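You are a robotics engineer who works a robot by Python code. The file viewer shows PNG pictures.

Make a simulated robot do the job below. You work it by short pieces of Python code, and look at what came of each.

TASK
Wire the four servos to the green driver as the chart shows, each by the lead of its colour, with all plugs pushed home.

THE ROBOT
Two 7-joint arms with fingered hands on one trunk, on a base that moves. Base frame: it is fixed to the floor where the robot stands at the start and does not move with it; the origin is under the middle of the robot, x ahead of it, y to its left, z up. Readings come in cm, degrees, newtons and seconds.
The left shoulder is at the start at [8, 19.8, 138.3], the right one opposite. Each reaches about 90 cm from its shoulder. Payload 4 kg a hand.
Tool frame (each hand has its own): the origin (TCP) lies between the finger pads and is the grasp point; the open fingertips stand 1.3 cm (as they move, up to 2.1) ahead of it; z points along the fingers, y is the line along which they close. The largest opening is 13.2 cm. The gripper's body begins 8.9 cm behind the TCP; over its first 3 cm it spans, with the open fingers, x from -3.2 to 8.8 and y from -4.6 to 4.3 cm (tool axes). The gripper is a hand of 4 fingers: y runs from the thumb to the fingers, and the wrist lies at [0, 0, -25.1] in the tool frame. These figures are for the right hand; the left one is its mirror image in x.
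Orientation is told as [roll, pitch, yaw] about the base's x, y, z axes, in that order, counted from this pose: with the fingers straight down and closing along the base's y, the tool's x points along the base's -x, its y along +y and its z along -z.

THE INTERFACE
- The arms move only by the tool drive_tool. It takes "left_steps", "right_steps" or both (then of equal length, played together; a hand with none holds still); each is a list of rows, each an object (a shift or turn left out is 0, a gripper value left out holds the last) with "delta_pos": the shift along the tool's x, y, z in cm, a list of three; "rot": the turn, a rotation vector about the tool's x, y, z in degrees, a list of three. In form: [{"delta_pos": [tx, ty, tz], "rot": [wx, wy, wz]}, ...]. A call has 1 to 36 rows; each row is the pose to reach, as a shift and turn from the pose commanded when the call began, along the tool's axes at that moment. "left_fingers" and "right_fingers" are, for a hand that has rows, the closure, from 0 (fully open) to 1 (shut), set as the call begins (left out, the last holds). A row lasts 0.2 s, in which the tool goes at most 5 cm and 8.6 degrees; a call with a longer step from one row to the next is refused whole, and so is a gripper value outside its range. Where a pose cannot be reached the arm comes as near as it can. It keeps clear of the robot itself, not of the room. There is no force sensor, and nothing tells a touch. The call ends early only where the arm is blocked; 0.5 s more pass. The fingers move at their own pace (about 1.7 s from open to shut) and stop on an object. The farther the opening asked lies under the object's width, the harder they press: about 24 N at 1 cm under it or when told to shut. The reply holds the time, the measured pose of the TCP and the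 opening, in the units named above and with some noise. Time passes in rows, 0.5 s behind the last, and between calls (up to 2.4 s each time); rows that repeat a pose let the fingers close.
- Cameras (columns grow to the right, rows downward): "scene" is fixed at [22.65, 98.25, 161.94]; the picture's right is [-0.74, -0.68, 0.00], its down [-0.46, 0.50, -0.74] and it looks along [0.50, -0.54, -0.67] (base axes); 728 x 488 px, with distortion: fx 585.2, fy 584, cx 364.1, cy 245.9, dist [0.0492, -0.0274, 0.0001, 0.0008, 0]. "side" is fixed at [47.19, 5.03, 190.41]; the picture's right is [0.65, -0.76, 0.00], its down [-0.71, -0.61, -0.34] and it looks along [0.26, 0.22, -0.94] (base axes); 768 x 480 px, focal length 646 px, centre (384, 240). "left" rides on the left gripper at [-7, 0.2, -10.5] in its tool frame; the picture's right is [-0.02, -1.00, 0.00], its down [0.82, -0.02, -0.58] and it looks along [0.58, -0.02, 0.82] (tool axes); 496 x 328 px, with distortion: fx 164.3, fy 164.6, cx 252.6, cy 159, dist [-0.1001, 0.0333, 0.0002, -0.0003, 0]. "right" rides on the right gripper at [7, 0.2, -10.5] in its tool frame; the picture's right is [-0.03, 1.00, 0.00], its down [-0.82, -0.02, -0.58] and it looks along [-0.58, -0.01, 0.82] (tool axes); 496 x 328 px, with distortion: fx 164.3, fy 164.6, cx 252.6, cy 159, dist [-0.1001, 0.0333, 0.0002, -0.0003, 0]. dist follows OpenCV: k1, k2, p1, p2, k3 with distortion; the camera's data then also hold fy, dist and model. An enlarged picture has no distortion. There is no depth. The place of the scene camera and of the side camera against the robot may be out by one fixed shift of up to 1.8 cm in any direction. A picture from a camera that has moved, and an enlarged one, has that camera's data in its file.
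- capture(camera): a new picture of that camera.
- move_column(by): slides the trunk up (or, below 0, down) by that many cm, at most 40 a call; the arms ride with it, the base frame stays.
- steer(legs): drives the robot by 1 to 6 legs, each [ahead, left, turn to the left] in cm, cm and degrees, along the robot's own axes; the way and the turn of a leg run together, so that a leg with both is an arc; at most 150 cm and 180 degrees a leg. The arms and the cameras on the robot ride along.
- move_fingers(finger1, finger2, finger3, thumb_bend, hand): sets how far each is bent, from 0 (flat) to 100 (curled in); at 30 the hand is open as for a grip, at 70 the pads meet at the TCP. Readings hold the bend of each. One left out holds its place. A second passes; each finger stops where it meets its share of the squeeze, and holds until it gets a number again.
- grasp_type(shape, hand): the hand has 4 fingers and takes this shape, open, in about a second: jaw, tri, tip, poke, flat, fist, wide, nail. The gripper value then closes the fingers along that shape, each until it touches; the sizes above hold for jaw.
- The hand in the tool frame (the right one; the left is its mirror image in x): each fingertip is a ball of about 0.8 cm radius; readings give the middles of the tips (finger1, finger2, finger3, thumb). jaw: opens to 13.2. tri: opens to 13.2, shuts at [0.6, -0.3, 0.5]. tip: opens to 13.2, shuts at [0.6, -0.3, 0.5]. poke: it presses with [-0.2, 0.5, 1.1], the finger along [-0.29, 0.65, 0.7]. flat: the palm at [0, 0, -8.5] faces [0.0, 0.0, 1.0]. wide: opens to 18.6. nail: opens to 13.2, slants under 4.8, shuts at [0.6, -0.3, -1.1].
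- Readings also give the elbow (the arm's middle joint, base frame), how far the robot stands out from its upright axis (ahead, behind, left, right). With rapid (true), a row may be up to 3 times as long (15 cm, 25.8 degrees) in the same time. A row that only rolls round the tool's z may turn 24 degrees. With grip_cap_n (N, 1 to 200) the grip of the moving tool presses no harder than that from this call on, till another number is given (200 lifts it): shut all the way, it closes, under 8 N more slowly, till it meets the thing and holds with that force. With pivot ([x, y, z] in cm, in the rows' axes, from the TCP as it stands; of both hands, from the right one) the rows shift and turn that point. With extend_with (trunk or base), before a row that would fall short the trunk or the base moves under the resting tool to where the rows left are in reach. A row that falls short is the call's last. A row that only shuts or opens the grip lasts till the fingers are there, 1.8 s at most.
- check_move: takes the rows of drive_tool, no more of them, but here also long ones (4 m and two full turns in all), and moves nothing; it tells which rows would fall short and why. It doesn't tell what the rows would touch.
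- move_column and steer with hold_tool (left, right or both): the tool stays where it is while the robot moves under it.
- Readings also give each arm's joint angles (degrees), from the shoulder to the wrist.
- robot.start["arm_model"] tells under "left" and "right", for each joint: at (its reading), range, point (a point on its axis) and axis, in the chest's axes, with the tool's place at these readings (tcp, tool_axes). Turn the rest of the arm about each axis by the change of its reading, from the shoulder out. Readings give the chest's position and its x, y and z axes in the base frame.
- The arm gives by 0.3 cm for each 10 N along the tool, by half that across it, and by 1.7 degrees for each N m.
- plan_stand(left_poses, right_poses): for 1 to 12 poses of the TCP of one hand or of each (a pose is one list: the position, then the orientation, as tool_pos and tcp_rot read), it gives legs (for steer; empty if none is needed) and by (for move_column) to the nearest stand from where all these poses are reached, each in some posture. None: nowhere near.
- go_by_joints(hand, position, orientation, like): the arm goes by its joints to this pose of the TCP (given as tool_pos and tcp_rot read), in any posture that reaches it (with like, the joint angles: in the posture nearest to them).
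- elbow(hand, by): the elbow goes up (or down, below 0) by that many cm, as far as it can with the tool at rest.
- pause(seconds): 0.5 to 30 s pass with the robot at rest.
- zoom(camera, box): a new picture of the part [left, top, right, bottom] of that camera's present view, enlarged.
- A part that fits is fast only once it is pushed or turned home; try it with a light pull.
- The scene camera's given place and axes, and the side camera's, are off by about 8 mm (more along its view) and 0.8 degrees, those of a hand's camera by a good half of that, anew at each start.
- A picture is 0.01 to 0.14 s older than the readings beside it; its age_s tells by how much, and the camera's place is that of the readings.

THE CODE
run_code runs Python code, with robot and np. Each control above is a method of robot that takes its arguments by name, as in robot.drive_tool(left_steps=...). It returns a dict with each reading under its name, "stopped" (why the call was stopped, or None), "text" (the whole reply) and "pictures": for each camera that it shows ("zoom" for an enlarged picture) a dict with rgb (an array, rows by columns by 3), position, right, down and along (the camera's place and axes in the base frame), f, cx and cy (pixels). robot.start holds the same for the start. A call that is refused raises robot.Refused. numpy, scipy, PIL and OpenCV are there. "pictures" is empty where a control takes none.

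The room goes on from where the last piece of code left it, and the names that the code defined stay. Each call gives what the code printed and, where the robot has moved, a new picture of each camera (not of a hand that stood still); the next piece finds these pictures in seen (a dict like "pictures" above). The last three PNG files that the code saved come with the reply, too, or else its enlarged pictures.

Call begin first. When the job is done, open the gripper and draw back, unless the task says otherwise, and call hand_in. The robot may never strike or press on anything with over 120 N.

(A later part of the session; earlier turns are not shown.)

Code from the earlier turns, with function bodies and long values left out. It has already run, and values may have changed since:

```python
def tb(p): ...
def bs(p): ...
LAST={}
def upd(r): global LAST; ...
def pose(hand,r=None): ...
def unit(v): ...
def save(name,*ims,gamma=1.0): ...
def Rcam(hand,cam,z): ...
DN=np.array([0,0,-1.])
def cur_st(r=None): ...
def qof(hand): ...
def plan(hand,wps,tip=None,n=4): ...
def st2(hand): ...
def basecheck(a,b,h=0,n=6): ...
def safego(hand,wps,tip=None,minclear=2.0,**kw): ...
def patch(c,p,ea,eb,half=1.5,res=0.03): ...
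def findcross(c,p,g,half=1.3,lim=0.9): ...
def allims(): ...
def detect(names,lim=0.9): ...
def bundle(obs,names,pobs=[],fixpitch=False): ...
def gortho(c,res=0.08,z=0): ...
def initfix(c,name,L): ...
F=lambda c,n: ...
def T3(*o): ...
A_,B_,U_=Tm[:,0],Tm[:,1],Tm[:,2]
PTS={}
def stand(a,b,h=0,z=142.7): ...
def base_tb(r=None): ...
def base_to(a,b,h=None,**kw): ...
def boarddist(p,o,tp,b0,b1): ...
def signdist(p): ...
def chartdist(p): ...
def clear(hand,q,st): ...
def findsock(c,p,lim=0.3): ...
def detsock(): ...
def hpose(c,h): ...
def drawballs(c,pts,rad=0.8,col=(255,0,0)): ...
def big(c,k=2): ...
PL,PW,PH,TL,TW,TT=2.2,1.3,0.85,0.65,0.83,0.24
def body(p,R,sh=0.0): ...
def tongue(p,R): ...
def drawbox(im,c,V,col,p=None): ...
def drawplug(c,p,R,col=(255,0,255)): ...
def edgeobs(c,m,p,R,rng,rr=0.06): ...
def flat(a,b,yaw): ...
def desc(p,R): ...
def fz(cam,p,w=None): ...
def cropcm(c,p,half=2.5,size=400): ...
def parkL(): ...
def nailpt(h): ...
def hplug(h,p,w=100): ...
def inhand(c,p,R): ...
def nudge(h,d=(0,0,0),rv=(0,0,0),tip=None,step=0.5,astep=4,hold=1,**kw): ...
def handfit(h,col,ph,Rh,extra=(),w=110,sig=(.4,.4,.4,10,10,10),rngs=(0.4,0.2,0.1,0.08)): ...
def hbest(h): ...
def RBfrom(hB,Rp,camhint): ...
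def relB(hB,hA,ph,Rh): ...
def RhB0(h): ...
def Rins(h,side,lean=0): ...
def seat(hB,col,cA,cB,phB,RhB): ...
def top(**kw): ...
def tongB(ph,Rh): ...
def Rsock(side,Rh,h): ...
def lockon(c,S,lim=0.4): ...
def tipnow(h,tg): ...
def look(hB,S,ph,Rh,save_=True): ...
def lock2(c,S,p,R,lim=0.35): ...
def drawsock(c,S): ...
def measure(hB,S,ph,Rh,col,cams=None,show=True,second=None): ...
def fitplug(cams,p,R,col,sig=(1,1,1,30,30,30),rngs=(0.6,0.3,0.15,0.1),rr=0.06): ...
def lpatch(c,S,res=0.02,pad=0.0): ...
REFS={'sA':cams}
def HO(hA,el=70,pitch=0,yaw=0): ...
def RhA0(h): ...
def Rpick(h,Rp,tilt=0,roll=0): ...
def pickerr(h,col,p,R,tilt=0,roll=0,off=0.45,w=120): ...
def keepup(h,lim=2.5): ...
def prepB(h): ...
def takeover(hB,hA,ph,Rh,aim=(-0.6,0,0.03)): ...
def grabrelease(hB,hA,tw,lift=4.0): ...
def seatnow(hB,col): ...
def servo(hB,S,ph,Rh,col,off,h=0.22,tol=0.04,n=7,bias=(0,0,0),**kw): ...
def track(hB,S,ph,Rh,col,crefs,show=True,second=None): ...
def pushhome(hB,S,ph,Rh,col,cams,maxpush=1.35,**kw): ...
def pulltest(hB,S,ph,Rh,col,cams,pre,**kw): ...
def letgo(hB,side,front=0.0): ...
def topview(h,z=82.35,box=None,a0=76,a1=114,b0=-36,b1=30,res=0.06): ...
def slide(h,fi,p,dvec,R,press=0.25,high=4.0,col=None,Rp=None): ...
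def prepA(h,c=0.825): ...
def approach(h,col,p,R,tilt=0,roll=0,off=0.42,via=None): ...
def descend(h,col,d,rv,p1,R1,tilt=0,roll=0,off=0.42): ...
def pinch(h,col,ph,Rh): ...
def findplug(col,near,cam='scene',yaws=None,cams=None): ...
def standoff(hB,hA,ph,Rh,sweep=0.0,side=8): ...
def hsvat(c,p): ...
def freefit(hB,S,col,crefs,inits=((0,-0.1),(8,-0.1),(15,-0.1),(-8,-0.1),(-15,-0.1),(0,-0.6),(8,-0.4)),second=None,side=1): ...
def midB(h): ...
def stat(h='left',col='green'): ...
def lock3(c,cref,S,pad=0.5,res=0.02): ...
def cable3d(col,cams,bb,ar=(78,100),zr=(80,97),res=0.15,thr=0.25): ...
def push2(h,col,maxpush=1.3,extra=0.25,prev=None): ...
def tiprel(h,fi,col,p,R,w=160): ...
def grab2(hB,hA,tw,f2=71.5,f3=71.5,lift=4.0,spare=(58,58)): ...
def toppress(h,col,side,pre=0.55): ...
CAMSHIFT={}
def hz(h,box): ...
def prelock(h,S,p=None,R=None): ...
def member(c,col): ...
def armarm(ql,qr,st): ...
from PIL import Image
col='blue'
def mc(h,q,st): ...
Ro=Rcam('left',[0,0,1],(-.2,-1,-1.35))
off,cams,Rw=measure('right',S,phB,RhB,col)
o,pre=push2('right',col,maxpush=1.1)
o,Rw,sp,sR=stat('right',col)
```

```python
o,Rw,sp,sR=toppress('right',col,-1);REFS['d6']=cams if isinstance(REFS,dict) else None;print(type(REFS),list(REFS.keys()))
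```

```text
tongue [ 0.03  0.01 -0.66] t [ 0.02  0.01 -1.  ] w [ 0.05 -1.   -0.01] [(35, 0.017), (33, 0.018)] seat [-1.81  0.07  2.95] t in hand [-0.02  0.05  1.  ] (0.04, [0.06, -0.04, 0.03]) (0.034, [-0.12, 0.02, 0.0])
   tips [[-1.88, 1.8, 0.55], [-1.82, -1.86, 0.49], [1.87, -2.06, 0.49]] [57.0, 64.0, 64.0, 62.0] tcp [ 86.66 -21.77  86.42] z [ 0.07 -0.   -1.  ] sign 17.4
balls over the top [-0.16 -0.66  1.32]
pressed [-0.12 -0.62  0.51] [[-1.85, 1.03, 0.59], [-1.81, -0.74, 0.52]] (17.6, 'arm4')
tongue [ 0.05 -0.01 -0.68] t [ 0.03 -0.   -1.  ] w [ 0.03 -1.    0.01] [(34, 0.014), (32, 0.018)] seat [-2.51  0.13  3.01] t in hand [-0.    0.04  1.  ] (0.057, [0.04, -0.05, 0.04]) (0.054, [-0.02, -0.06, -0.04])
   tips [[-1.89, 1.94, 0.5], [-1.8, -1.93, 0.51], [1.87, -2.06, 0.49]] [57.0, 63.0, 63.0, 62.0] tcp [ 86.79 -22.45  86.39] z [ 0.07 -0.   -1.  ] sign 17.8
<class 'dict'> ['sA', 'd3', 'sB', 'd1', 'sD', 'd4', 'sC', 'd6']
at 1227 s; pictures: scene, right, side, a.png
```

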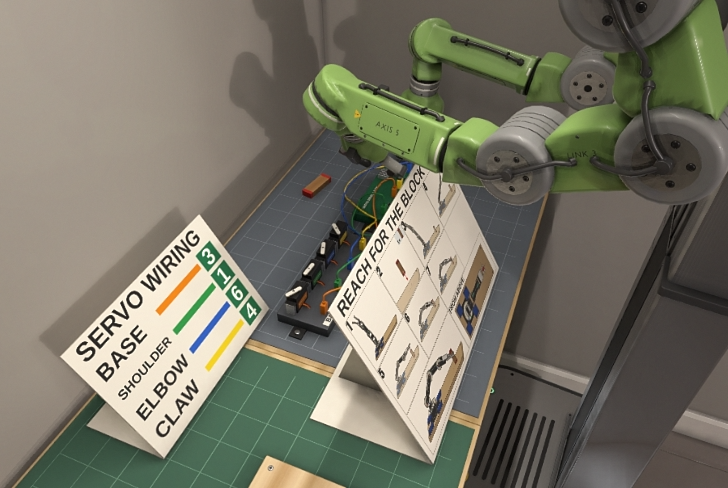

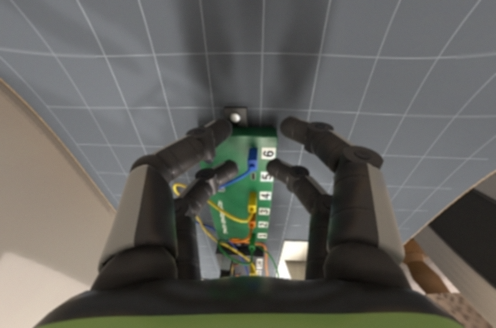

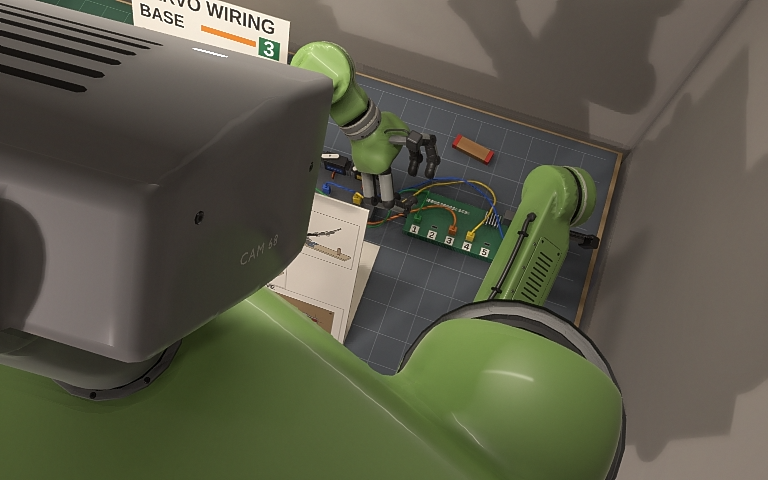

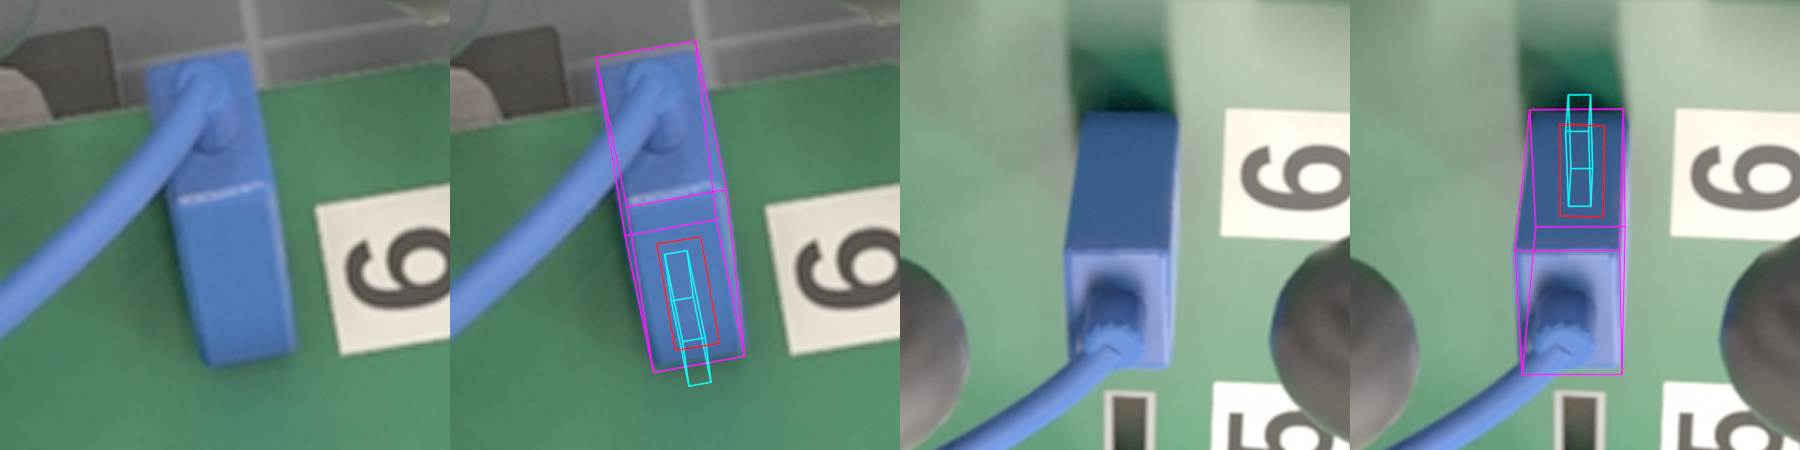

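```python
nudge('right',bs([0,-0.3,2.0]),step=0.5,hold=1);nudge('right',bs([0,0,7.0]),step=1.5,hold=1);CAMSHIFT.clear();st2('right')
r=safego('left',[(bs([90,0,102]),Ro)],step=1.5,hold=1);st2('left')
for k_ in REFS: 
    v_=REFS[k_];print(k_,type(v_),[tb(c_['position']).round(0) for c_ in v_] if isinstance(v_,(tuple,list)) else None)
```

```text
right tcp [ 86.71 -22.55  95.52] q [   4.  -30.   65.   73.   48. -131. -142.] chest z 140.89 ('right', (5.0, 'cam'))
left tcp [ 89.82   0.06 102.08] q [  -6.  -28.   90.   37.   79. -121.   45.] chest z 140.88 ('sign', (7.4, 'knuckle'))
sA <class 'tuple'> [array([ 82.,   2., 102.]), array([87., 33., 96.])]
d3 <class 'tuple'> [array([ 94.,   7., 104.]), array([ 86., -19.,  96.])]
sB <class 'tuple'> [array([ 88.,  -3., 102.]), array([89., 28., 96.])]
d1 <class 'tuple'> [array([ 94.,  13., 105.]), array([ 87., -13.,  96.])]
sD <class 'tuple'> [array([ 88., -12., 104.]), array([87., 16., 96.])]
d4 <class 'tuple'> [array([ 97.,  11., 105.]), array([ 86., -22.,  96.])]
sC <class 'tuple'> [array([ 89.,  -9., 105.]), array([87., 22., 96.])]
d6 <class 'tuple'> [array([ 87.,  -2., 108.]), array([ 86., -29.,  96.])]
at 1231 s; pictures: scene, right, left, side
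```

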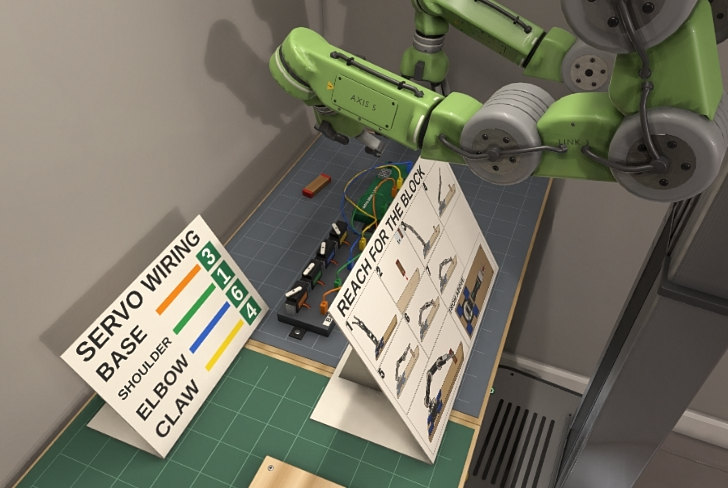

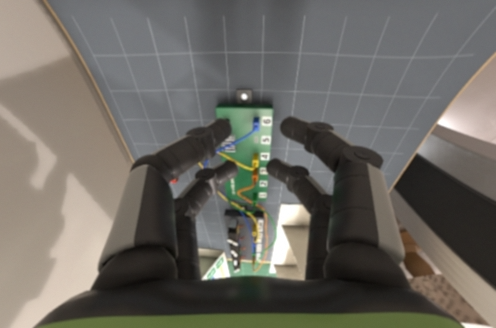

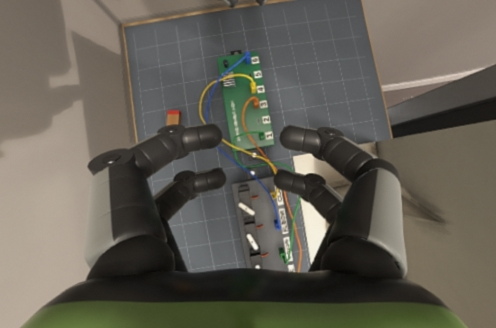

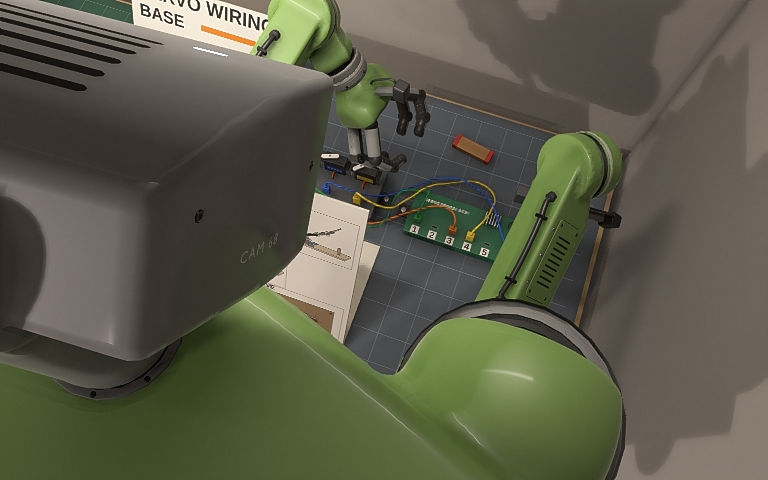

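```python
upd(robot.drive_tool(left_steps=[{}],right_steps=[{}],grip_cap_n=200))
upd(robot.move_fingers(finger1=52,finger2=52,finger3=52,thumb_bend=42,hand='right'));print(LAST['right_fingertips'])
RLv=Rcam('left',[0,1,0],DN)
wl=[(bs([94,8,103]),Rcam('left',[0,-1,0],DN)),(bs([95,10,103]),Rcam('left',[-1,0,0],DN)),(bs([92,14,101]),RLv),(bs([89.5,19,98]),RLv)]
plan('left',wl)
RRv=Rcam('right',[0,-1,0],DN)
plan('right',[(bs([87,-20,98]),RRv),(bs([87,-10,97]),RRv)])
print({k_:tb(v_).round(1).tolist() for k_,v_ in PTS.items()})
```

```text
[[1.88, 3.74, 0.57], [-1.76, 3.62, 0.48], [-1.84, -3.73, 0.51], [1.87, -5.4, 0.53]]
   [  -6.  -29.   95.   29.   76. -117.   42.] 0.0 ('sign', (7.5, 'knuckle'))
   [ -15.  -18.   95.   26.   47. -130.   66.] 0.0 ('sign', (8.4, 'knuckle'))
   [ -12.  -17.   95.   25.   46. -129.  -28.] 0.01 ('sign', (11.0, 'cam'))
   [  -7.  -30.   95.   38.   47. -130. -122.] 0.0 ('sign', (9.5, 'knuckle'))
   [  -0.  -40.   95.   45.   44. -124. -132.] 0.0 ('sign', (8.0, 'knuckle'))
   [   4.  -44.   95.   45.   37. -112. -153.] 0.0 ('right', (5.0, 'cam'))
   [  -1.  -38.   95.   43.   43. -124. -140.] 0.0 ('right', (5.6, 'cam'))
   [ -16.  -36.   95.   39.   41. -121. -127.] 0.0 ('right', (10.0, 'cam'))
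{'d1': [86.8, -3.9, 82.3], 'd2': [86.8, -7.1, 82.3], 'd3': [86.8, -10.3, 82.3], 'd4': [86.8, -13.5, 82.3], 'd5': [86.8, -16.7, 82.3], 'd6': [86.8, -19.9, 82.3], 'sA': [86.8, 24.8, 82.4], 'sB': [86.8, 19.0, 82.3], 'sC': [86.8, 13.2, 82.3], 'sD': [86.8, 7.4, 82.3]}
at 1232 s; pictures: scene, right, side
```

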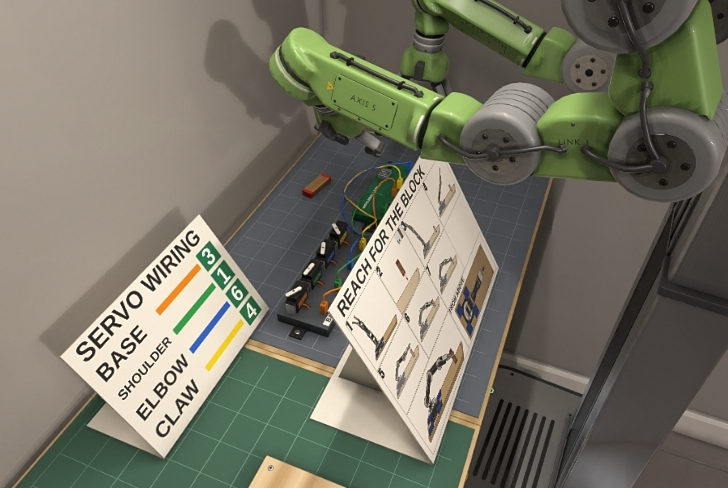

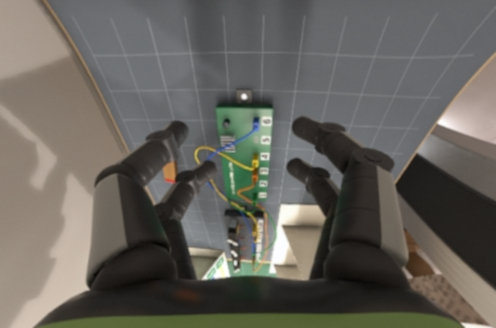

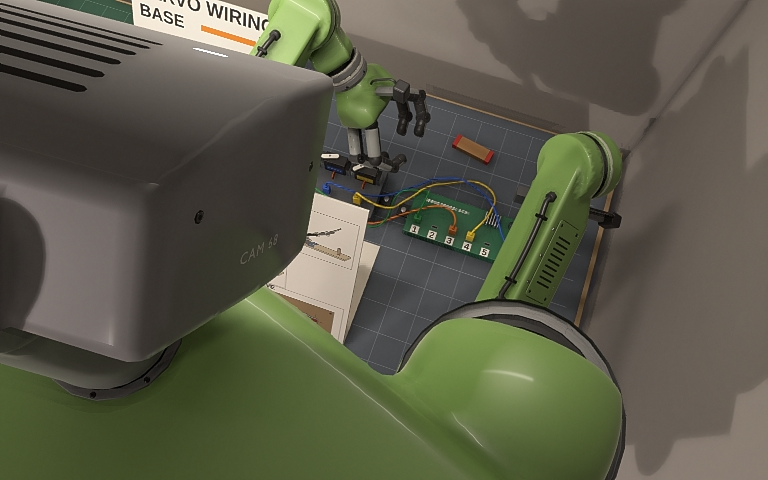

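```python
wl=[(bs([94,8,103]),Rcam('left',[0,-1,0],DN)),(bs([95,9,103]),Rcam('left',[-1,0,0],DN)),(bs([92,8,101]),RLv),(bs([88,6,98]),RLv)]
r=safego('left',wl,step=2.5,hold=2);print([l for l in r['text'].split('\n') if 'reach' in l]);st2('left');st2('right')
COL={'sA':'orange','d3':'orange','sB':'green','d1':'green','sC':'blue','d6':'blue','sD':'yellow','d4':'yellow'}
def homefit(name,hs=('left','right')):
    S_=PTS[name];cl=COL[name];cs=[]
    for h in hs:
        c_=hplug(h,S_+[0,0,1.0],83)
        ref=min(REFS[name],key=lambda q_:np.linalg.norm(unit(q_['position']-S_)-unit(c_['position']-S_)))
        c_,i_=lock3(c_,ref,S_,pad=0.7);cs.append(c_);print('  ',h,i_)
    w_=B_;Rp_=np.array([-U_,w_,np.cross(-U_,w_)]).T;out=[]
    for z0_ in (0,0.2):
        p_,R_,inf=fitplug(cs,S_+[0,0,PL/2+z0_],Rp_,cl,sig=(.3,.1,.1,2,2,2),rngs=(0.25,0.15,0.08));out.append((sum(i[1] or 1 for i in inf)/max(1,sum(i[0] for i in inf)),p_,R_,inf))
    _,p_,R_,inf=min(out,key=lambda x:x[0])
    print(name,cl,'tongue',tb(p_+R_[:,0]*(PL/2+TL)-S_),'t',tb(R_[:,0]),inf,'other start z',[round(float(o_[1][2]-PL/2-TL-S_[2]),2) for o_ in out])
    return [drawplug(cropcm(c_,S_+[0,0,1.0],2.0,360),p_,R_) for c_ in cs]
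ims=[homefit(n_) for n_ in ['d1','d3','d4','d6']]
save('a',*ims[0],*ims[1],gamma=0.7);save('b',*ims[2],*ims[3],gamma=0.7)
```

```text
[]
left tcp [88.09  6.07 97.87] q [ -20.  -21.   64.   68.   57. -144.  -99.] chest z 141.17 ('sign', (6.1, 'arm3'))
right tcp [ 86.71 -22.57  95.51] q [   4.  -30.   64.   73.   47. -130. -142.] chest z 141.17 ('right', (4.9, 'cam'))
   left (0.074, [-0.02, 0.04, -0.03])
   right (0.075, [0.06, 0.04, 0.04])
d1 green tongue [ 0.05  0.04 -0.62] t [ 0.02  0.   -1.  ] [(26, 0.039), (36, 0.012)] other start z [-0.62, -0.61]
   left (0.061, [-0.02, 0.03, -0.03])
   right (0.071, [0.04, 0.06, 0.05])
d3 orange tongue [ 0.02  0.01 -0.64] t [ 0.  0. -1.] [(36, 0.019), (30, 0.012)] other start z [-0.64, -0.64]
   left (0.043, [-0.04, 0.02, -0.02])
   right (0.063, [0.06, 0.05, 0.04])
d4 yellow tongue [-0.01 -0.11 -0.53] t [-0.01 -0.01 -1.  ] [(31, 0.015), (33, 0.014)] other start z [-0.53, -0.53]
   left (0.07, [-0.0, 0.01, -0.01])
   right (0.049, [0.06, 0.09, 0.04])
d6 blue tongue [ 0.   -0.   -0.65] t [ 0.01  0.   -1.  ] [(35, 0.018), (31, 0.018)] other start z [-0.66, -0.65]
at 1240 s; pictures: scene, left, side, a.png, b.png
```

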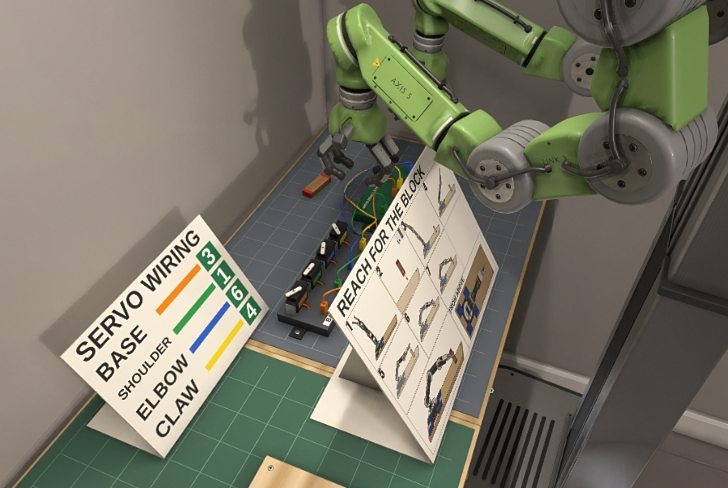

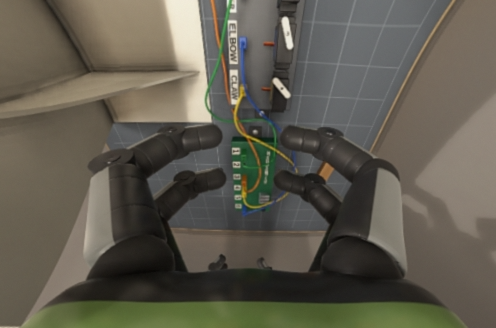

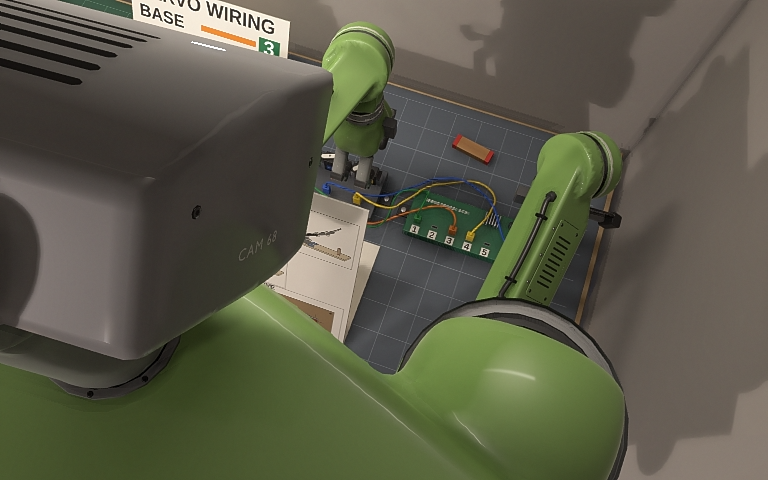

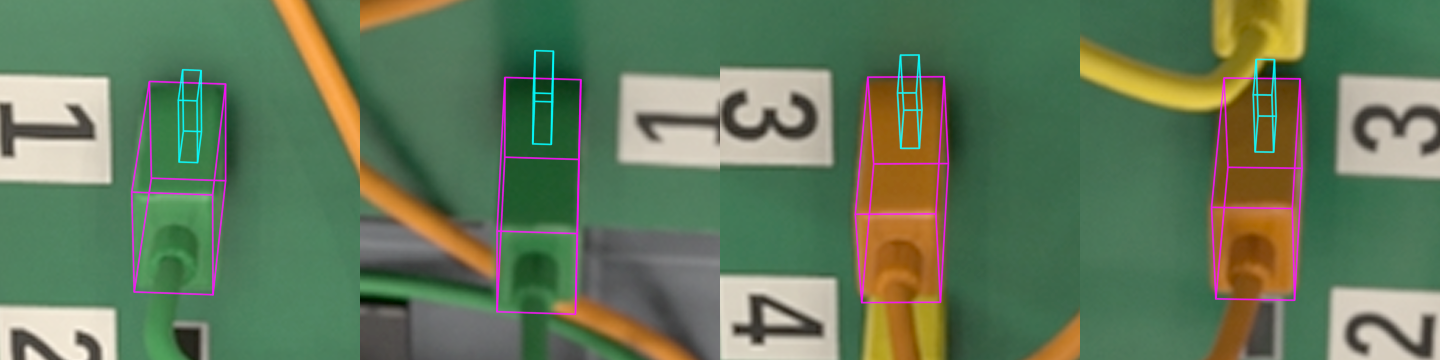

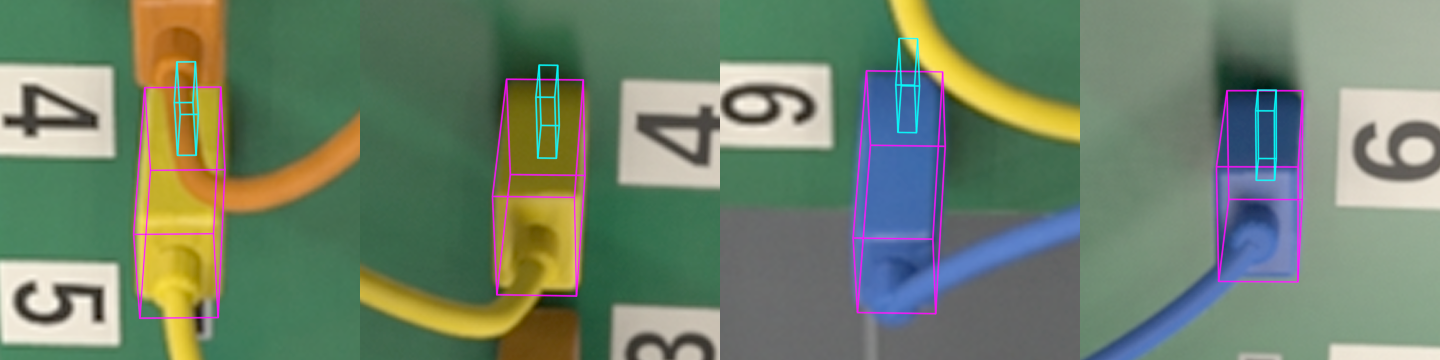

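```python
r=safego('left',[(bs([89.5,9,98]),RLv)],step=1.5,hold=2)
r=safego('left',[(bs([92,9,98]),RLv)],step=1.5,hold=2)
i4=homefit('d4')
plan('left',[(bs([88.5,22,98]),RLv)])
r=safego('left',[(bs([88.5,22,98]),RLv)],step=2,hold=2);keepup('left',3);st2('left')
r=safego('right',[(bs([87.5,-21,98]),RRv),(bs([88,-4,98]),RRv)],step=2,hold=2);st2('right');print([l for l in r['text'].split('\n') if 'reach' in l])
ims=[homefit(n_) for n_ in ['sD','sC','sB']]
save('a',*ims[0],*ims[1],gamma=0.7);save('b',*ims[2],*i4,gamma=0.7)
```

```text
left (0.051, [0.04, -0.02, 0.02])
   right (0.054, [-0.1, 0.1, 0.06])
d4 yellow tongue [ 0.02 -0.03 -0.67] t [ 0.   -0.01 -1.  ] [(25, 0.021), (33, 0.015)] other start z [-0.67, -0.67]
   [ -14.  -26.   95.   27.   40. -119. -121.] 0.0 ('sign', (10.0, 'arm3'))
   [   5.  -43.   95.   47.   43. -124. -137.] 0.0 ('sign', (7.2, 'knuckle'))
left tcp [88.44 21.77 98.01] q [   4.  -28.   64.   77.   60. -148. -120.] chest z 141.23 ('sign', (6.5, 'arm4'))
right tcp [88.09 -4.28 98.  ] q [ -24.  -22.   73.   55.   51. -136. -109.] chest z 140.95 ('sign', (7.4, 'knuckle'))
[]
   left (0.081, [0.02, -0.04, 0.03])
   right (0.064, [-0.04, 0.04, 0.03])
sD yellow tongue [ 0.02 -0.01 -0.66] t [ 0.02 -0.   -1.  ] [(27, 0.015), (33, 0.008)] other start z [-0.66, -0.66]
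   left (0.09, [0.0, -0.03, 0.02])
   right (0.051, [-0.04, 0.01, 0.01])
sC blue tongue [ 0.   -0.01 -0.64] t [ 0. -0. -1.] [(32, 0.008), (32, 0.013)] other start z [-0.64, -0.64]
   left (0.091, [0.0, -0.02, 0.01])
   right (0.086, [-0.06, -0.01, -0.01])
sB green tongue [-0.06 -0.04 -0.6 ] t [-0.02 -0.02 -1.  ] [(31, 0.012), (37, 0.014)] other start z [-0.6, -0.6]
at 1247 s; pictures: scene, right, left, side, a.png, b.png
```

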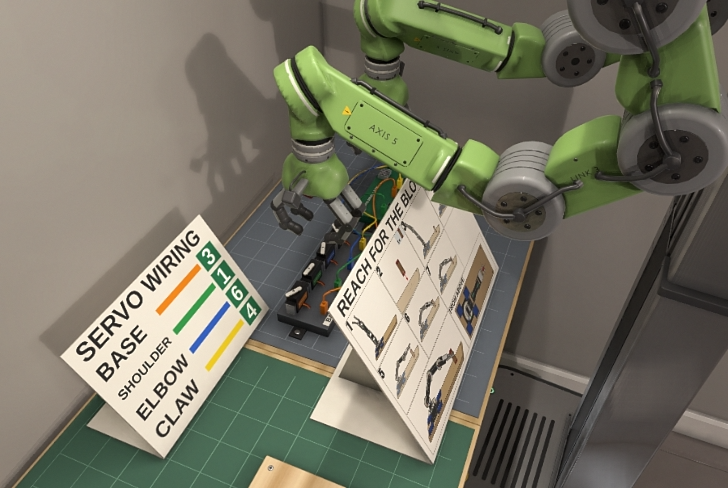

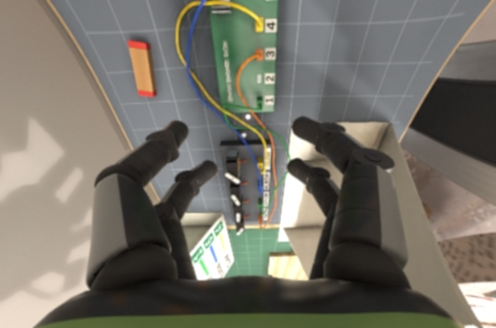

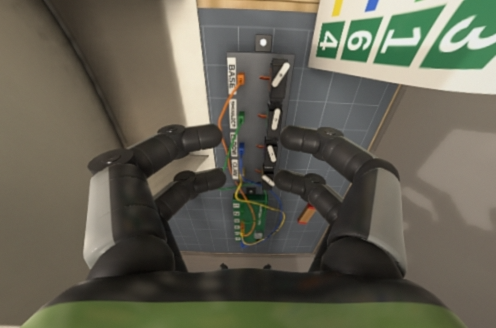

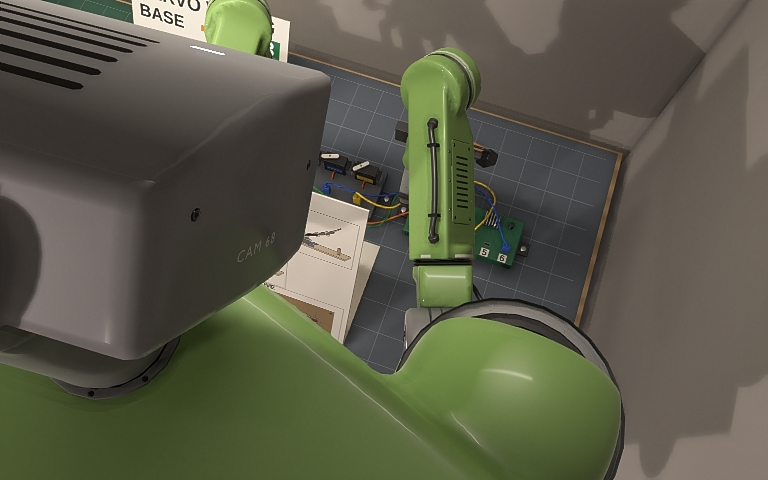

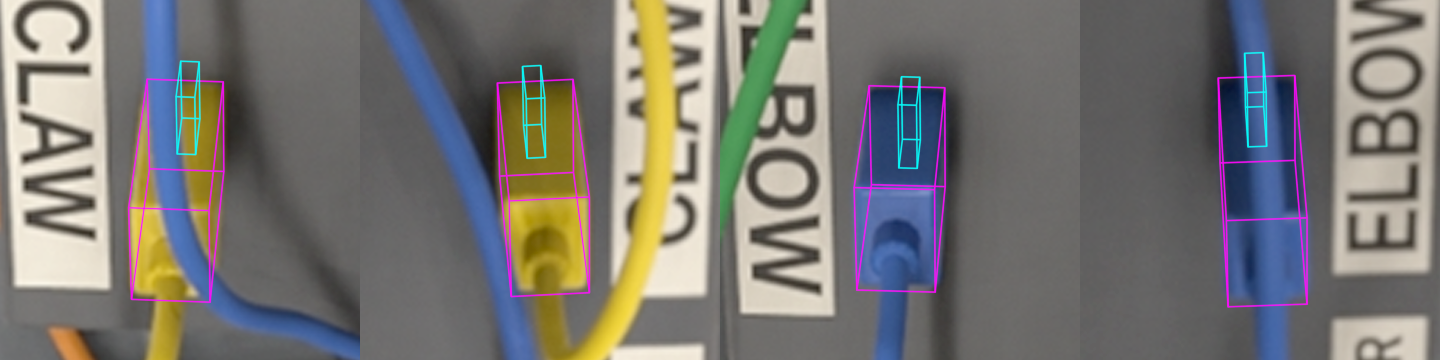

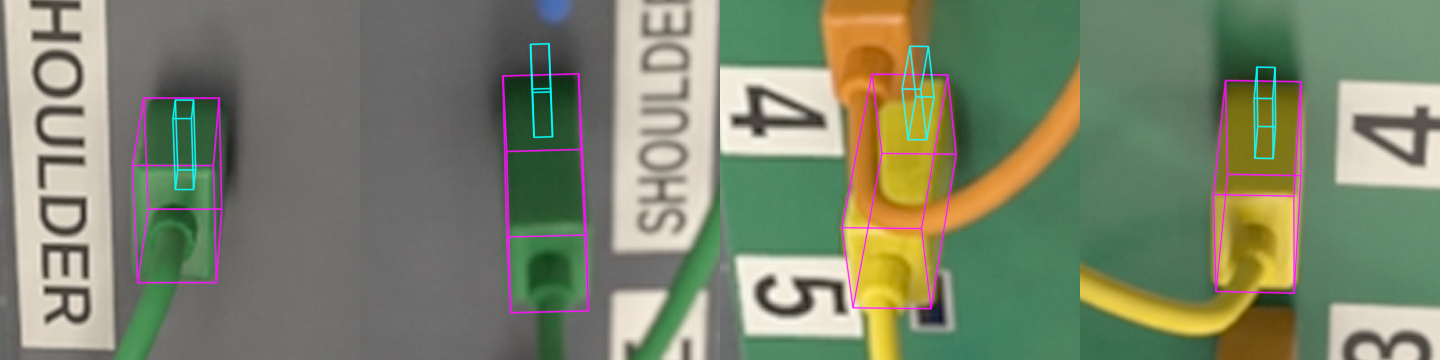

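```python
r=safego('right',[(bs([88.5,3,98.5]),RRv)],step=2,hold=2);st2('right');print(armarm(qof('left'),qof('right'),cur_st()))
iA=homefit('sA');iB=homefit('sB')
save('a',*iA,*iB,gamma=0.7)
z1=robot.zoom(camera='scene',box=[40,190,360,404])['pictures']['zoom']['rgb'];Image.fromarray(z1).save('b.png')
z2=robot.zoom(camera='left',box=[150,30,390,189+20])['pictures']['zoom']['rgb'];Image.fromarray(z2).resize((z2.shape[1]*2,z2.shape[0]*2)).save('c.png')
```

```text
right tcp [88.7   3.04 98.62] q [ -33.  -12.   71.   47.   50. -135. -101.] chest z 140.86 ('sign', (6.8, 'knuckle'))
(7.8, 'wrist', 'wrist')
   left (0.094, [0.02, -0.0, -0.0])
   right (0.083, [-0.16, -0.04, -0.04])
sA orange tongue [ 0.02 -0.01 -0.63] t [ 0.03  0.02 -1.  ] [(29, 0.011), (36, 0.01)] other start z [-0.63, -0.62]
   left (0.089, [0.02, -0.02, 0.01])
   right (0.087, [-0.16, -0.04, -0.02])
sB green tongue [-0.07 -0.05 -0.6 ] t [-0.02 -0.02 -1.  ] [(31, 0.017), (36, 0.017)] other start z [-0.6, -0.6]
at 1249 s; pictures: scene, right, side, a.png, b.png, c.png
```

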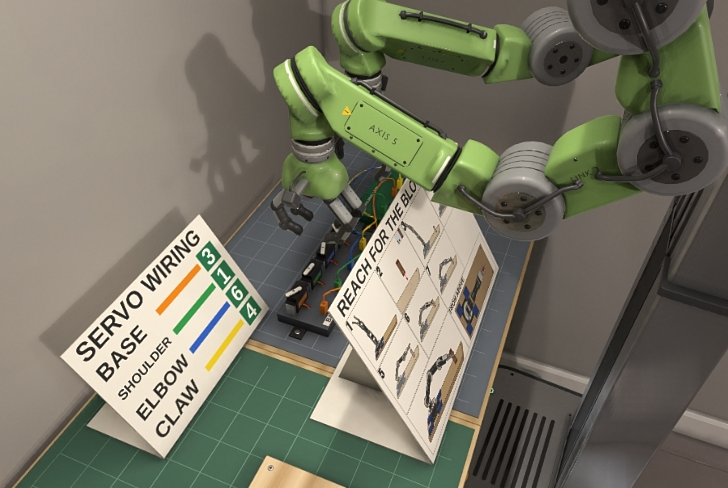

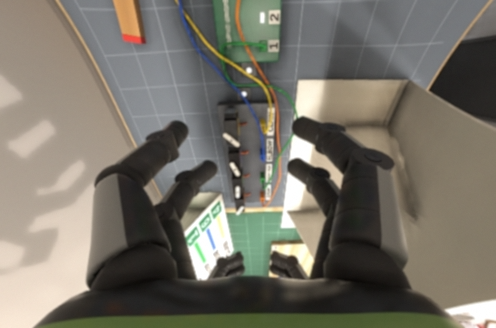

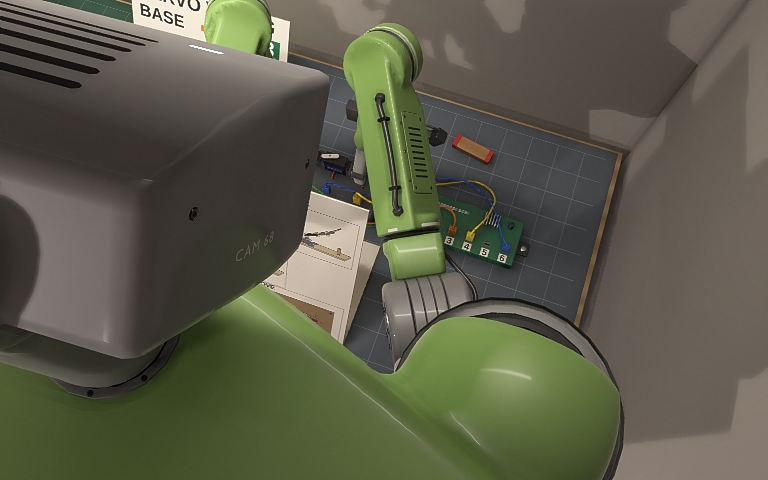

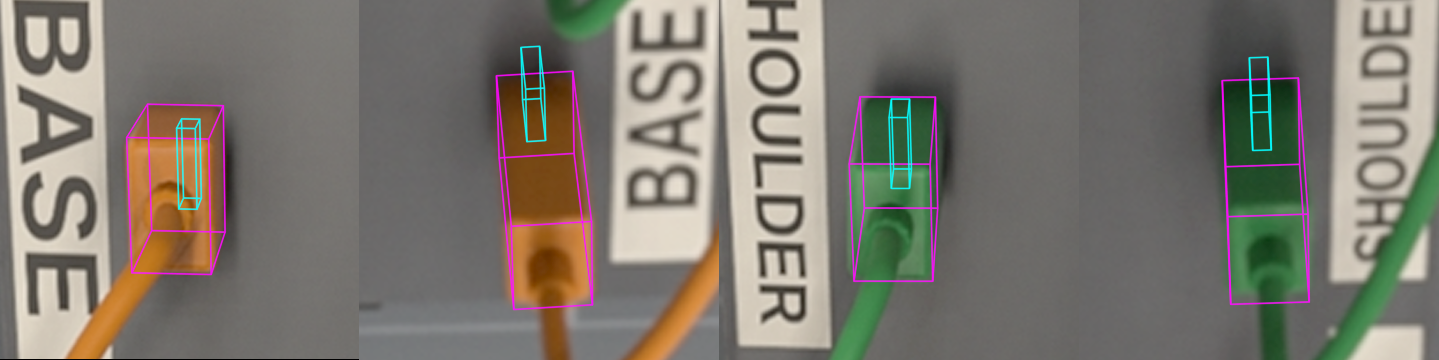

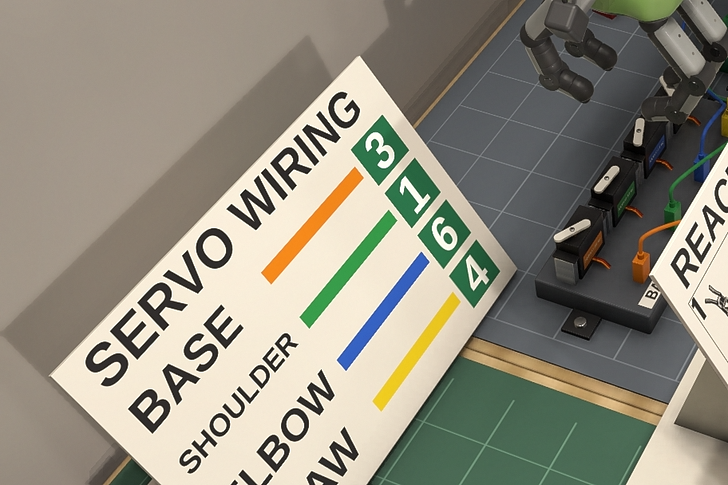

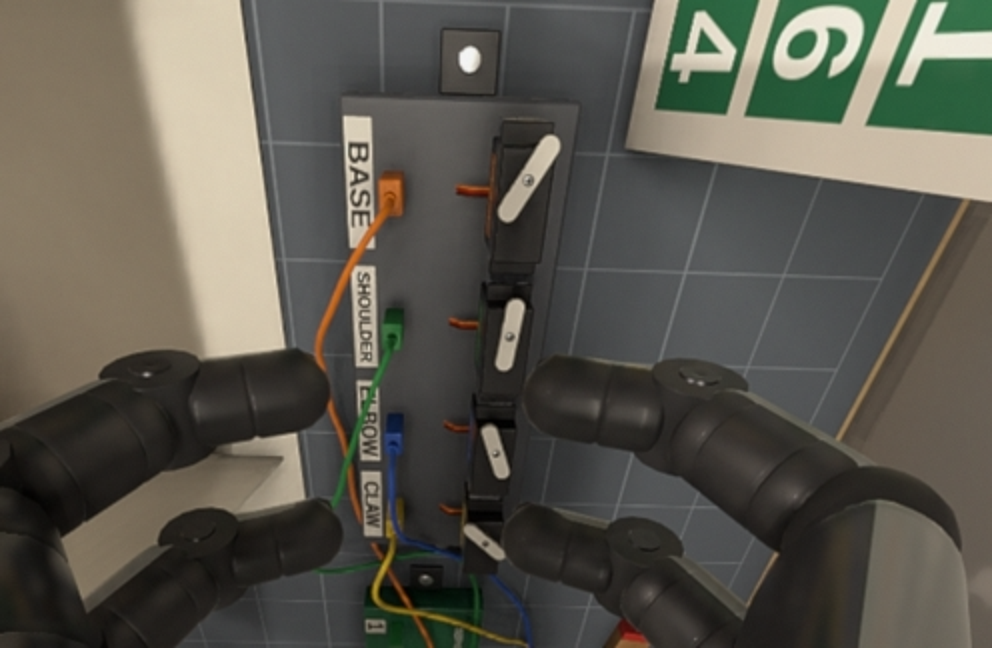

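```python
RRu=Rcam('right',[0,-1,0],[0.6,0,-1]);RLu=Rcam('left',[0,1,0],[0.6,0,-1])
wr=[(bs([90,-8,103]),RRv),(bs([96,-14,114]),RRu)];wl=[(bs([91,16,103]),RLv),(bs([96,14,115]),RLu)]
plan('right',wr);plan('left',wl)
r=safego('right',wr,step=2.5,hold=1);print([l for l in r['text'].split('\n') if 'reach' in l]);st2('right')
r=safego('left',wl,step=2.5,hold=1);print([l for l in r['text'].split('\n') if 'reach' in l]);st2('left')
for h in ['left','right']: upd(robot.grasp_type(shape='jaw',hand=h))
upd(robot.drive_tool(left_steps=[{}],right_steps=[{}],left_fingers=0.0,right_fingers=0.0))
print(LAST['left_opening'],LAST['right_opening']);st2('left');st2('right')
basecheck(14,3,-4)
```

```text
[ -33.  -17.   95.   16.   39. -116. -113.] 0.01 ('sign', (7.0, 'knuckle'))
   [ -18.  -25.   95.   36.   50. -134. -116.] 0.01 ('sign', (6.9, 'knuckle'))
   [ -11.  -40.   95.   69.   35. -114. -137.] 0.0 ('right', (11.6, 'arm1'))
   [   4.  -43.   95.   49.   44. -125. -136.] 0.0 ('sign', (7.1, 'palm'))
   [  -5.  -33.   95.   46.   53. -138. -118.] 0.0 ('sign', (7.1, 'knuckle'))
   [ -11.  -44.   95.   76.   33. -120. -127.] 0.0 ('sign', (9.5, 'knuckle'))
[]
right tcp [ 95.9  -13.75 113.93] q [ -12.  -27.   76.   84.   42. -128. -129.] chest z 140.77 ('right', (12.3, 'arm1'))
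[]
left tcp [ 96.1   13.76 115.08] q [ -11.  -28.   70.   93.   41. -132. -120.] chest z 142.15 ('sign', (12.1, 'arm3'))
13.2 13.14
left tcp [ 96.06  13.79 115.03] q [ -11.  -28.   70.   93.   41. -132. -120.] chest z 142.15 ('sign', (12.1, 'arm3'))
right tcp [ 95.88 -13.79 113.91] q [ -11.  -24.   68.   89.   42. -128. -129.] chest z 142.15 ('right', (12.4, 'arm1'))
basecheck [('sign', (8.9, 'knuckle')), ('right', (12.5, 'arm1'))]
at 1257 s; pictures: scene, right, left, side
```

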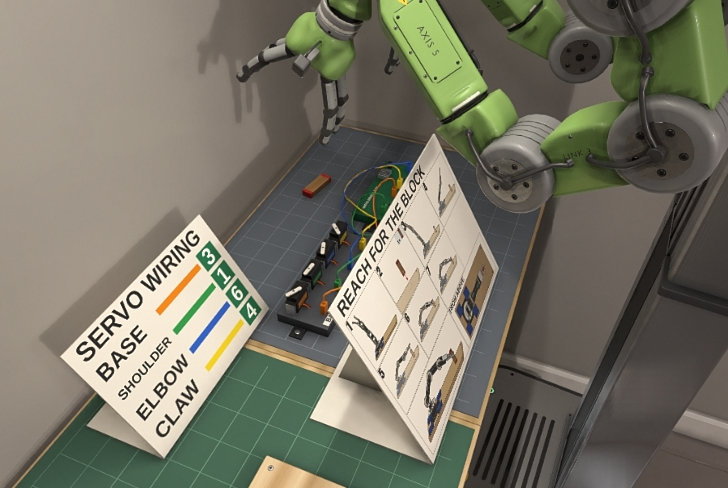

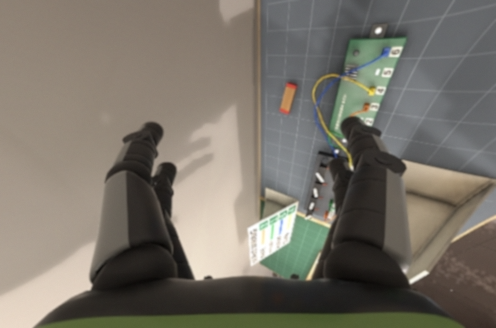

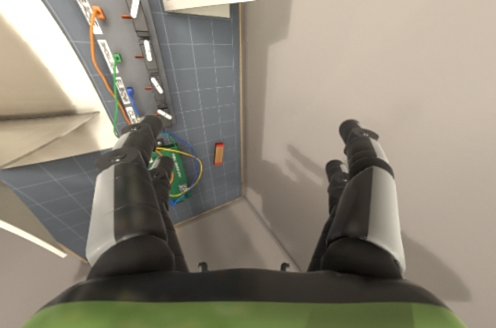

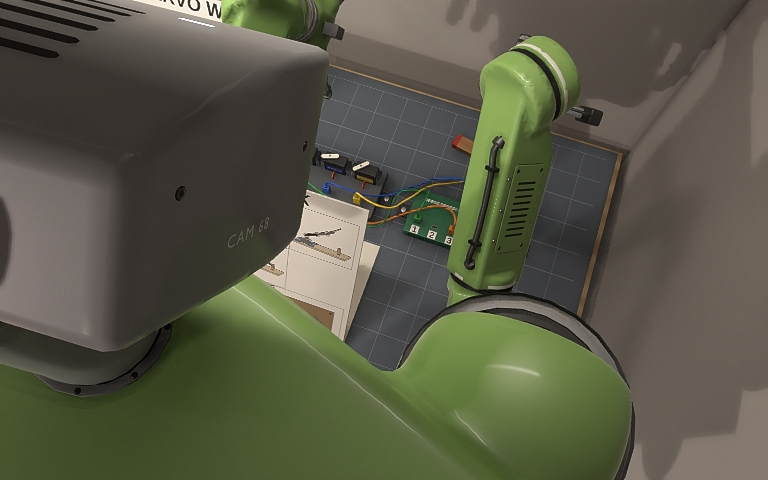

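```python
r=safego('left',[(bs([97,14,120]),Rcam('left',[0,1,0],[0.9,0,-1]))],step=2.0,hold=1);st2('left')
pp,HR=pose('left');print('lowest tip',min((pp+HR@np.array(f_))[2] for f_ in LAST['left_fingertips']))
assert basecheck(10,5.3,-4.3)>6
r=upd(robot.steer(legs=[[-35,0,0]]));print(r['stopped'],base_tb())
upd(robot.pause(seconds=3))
now=robot.capture(camera='scene')['pictures']['scene']['rgb'];st0=robot.start['pictures']['scene']['rgb']
Image.fromarray(np.hstack([st0,now])).save('a.png')
z1=robot.zoom(camera='side',box=[270,110,550,285])['pictures']['zoom']['rgb'];Image.fromarray(z1).save('b.png')
z1=robot.zoom(camera='scene',box=[210,140,510,341])['pictures']['zoom']['rgb'];Image.fromarray(z1).save('c.png')
```

```text
left tcp [ 97.01  14.04 120.15] q [ -12.  -28.   68.  102.   33. -126. -125.] chest z 142.15 ('sign', (13.0, 'arm3'))
lowest tip 114.86921800437048
basecheck [('sign', (12.4, 'knuckle')), ('right', (12.5, 'arm1'))]
None [ 9.68  5.37 -4.38]
at 1264 s; pictures: scene, right, left, side, a.png, b.png, c.png
```

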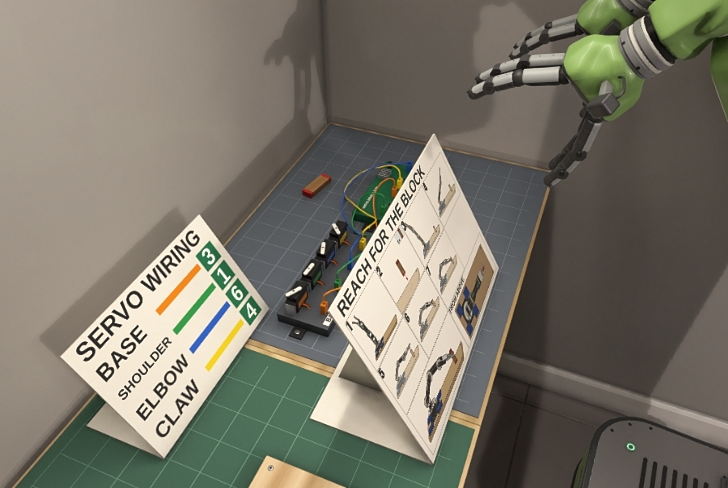

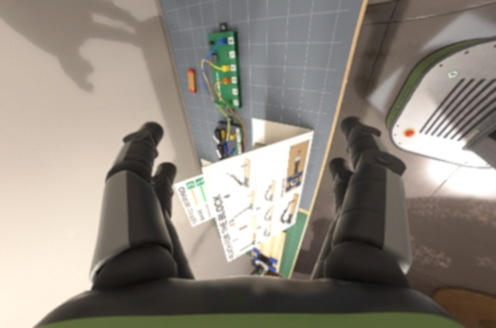

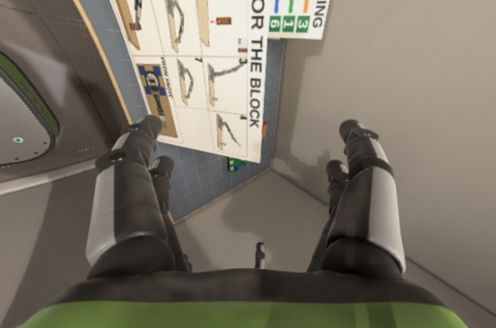

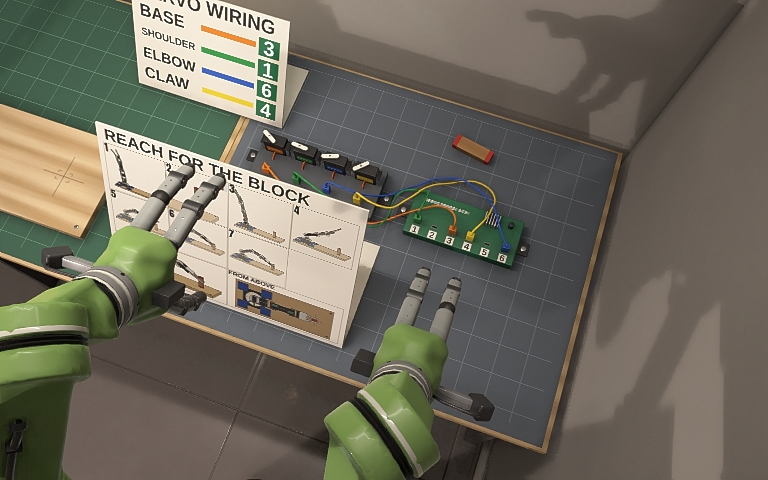

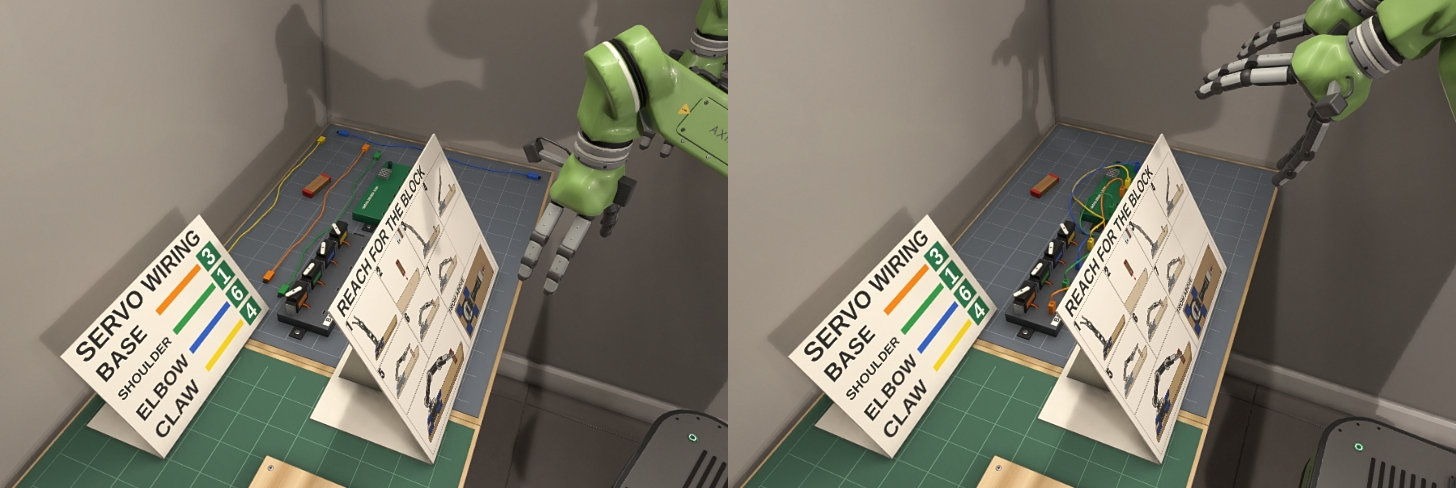

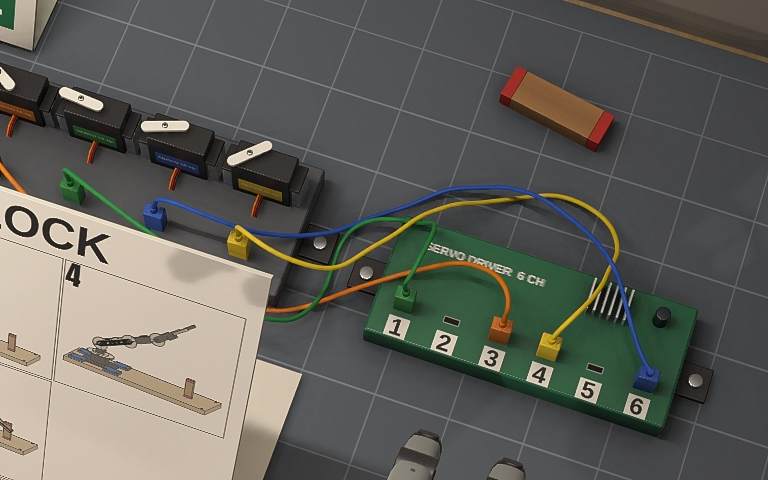

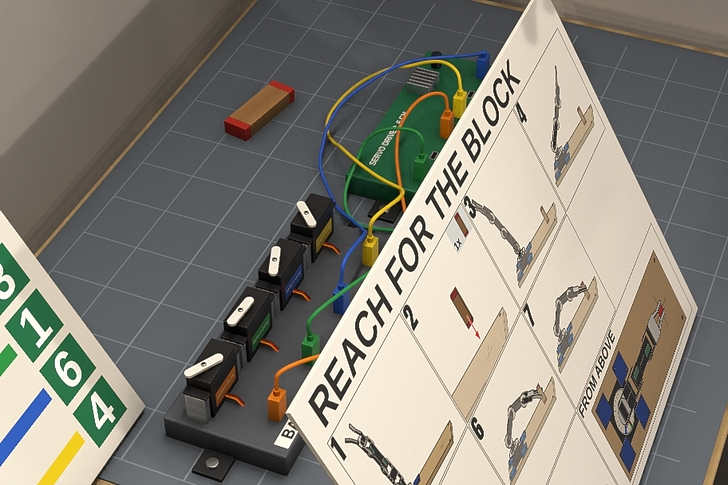

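Request:
hand_in()

```text
Handed in.
```

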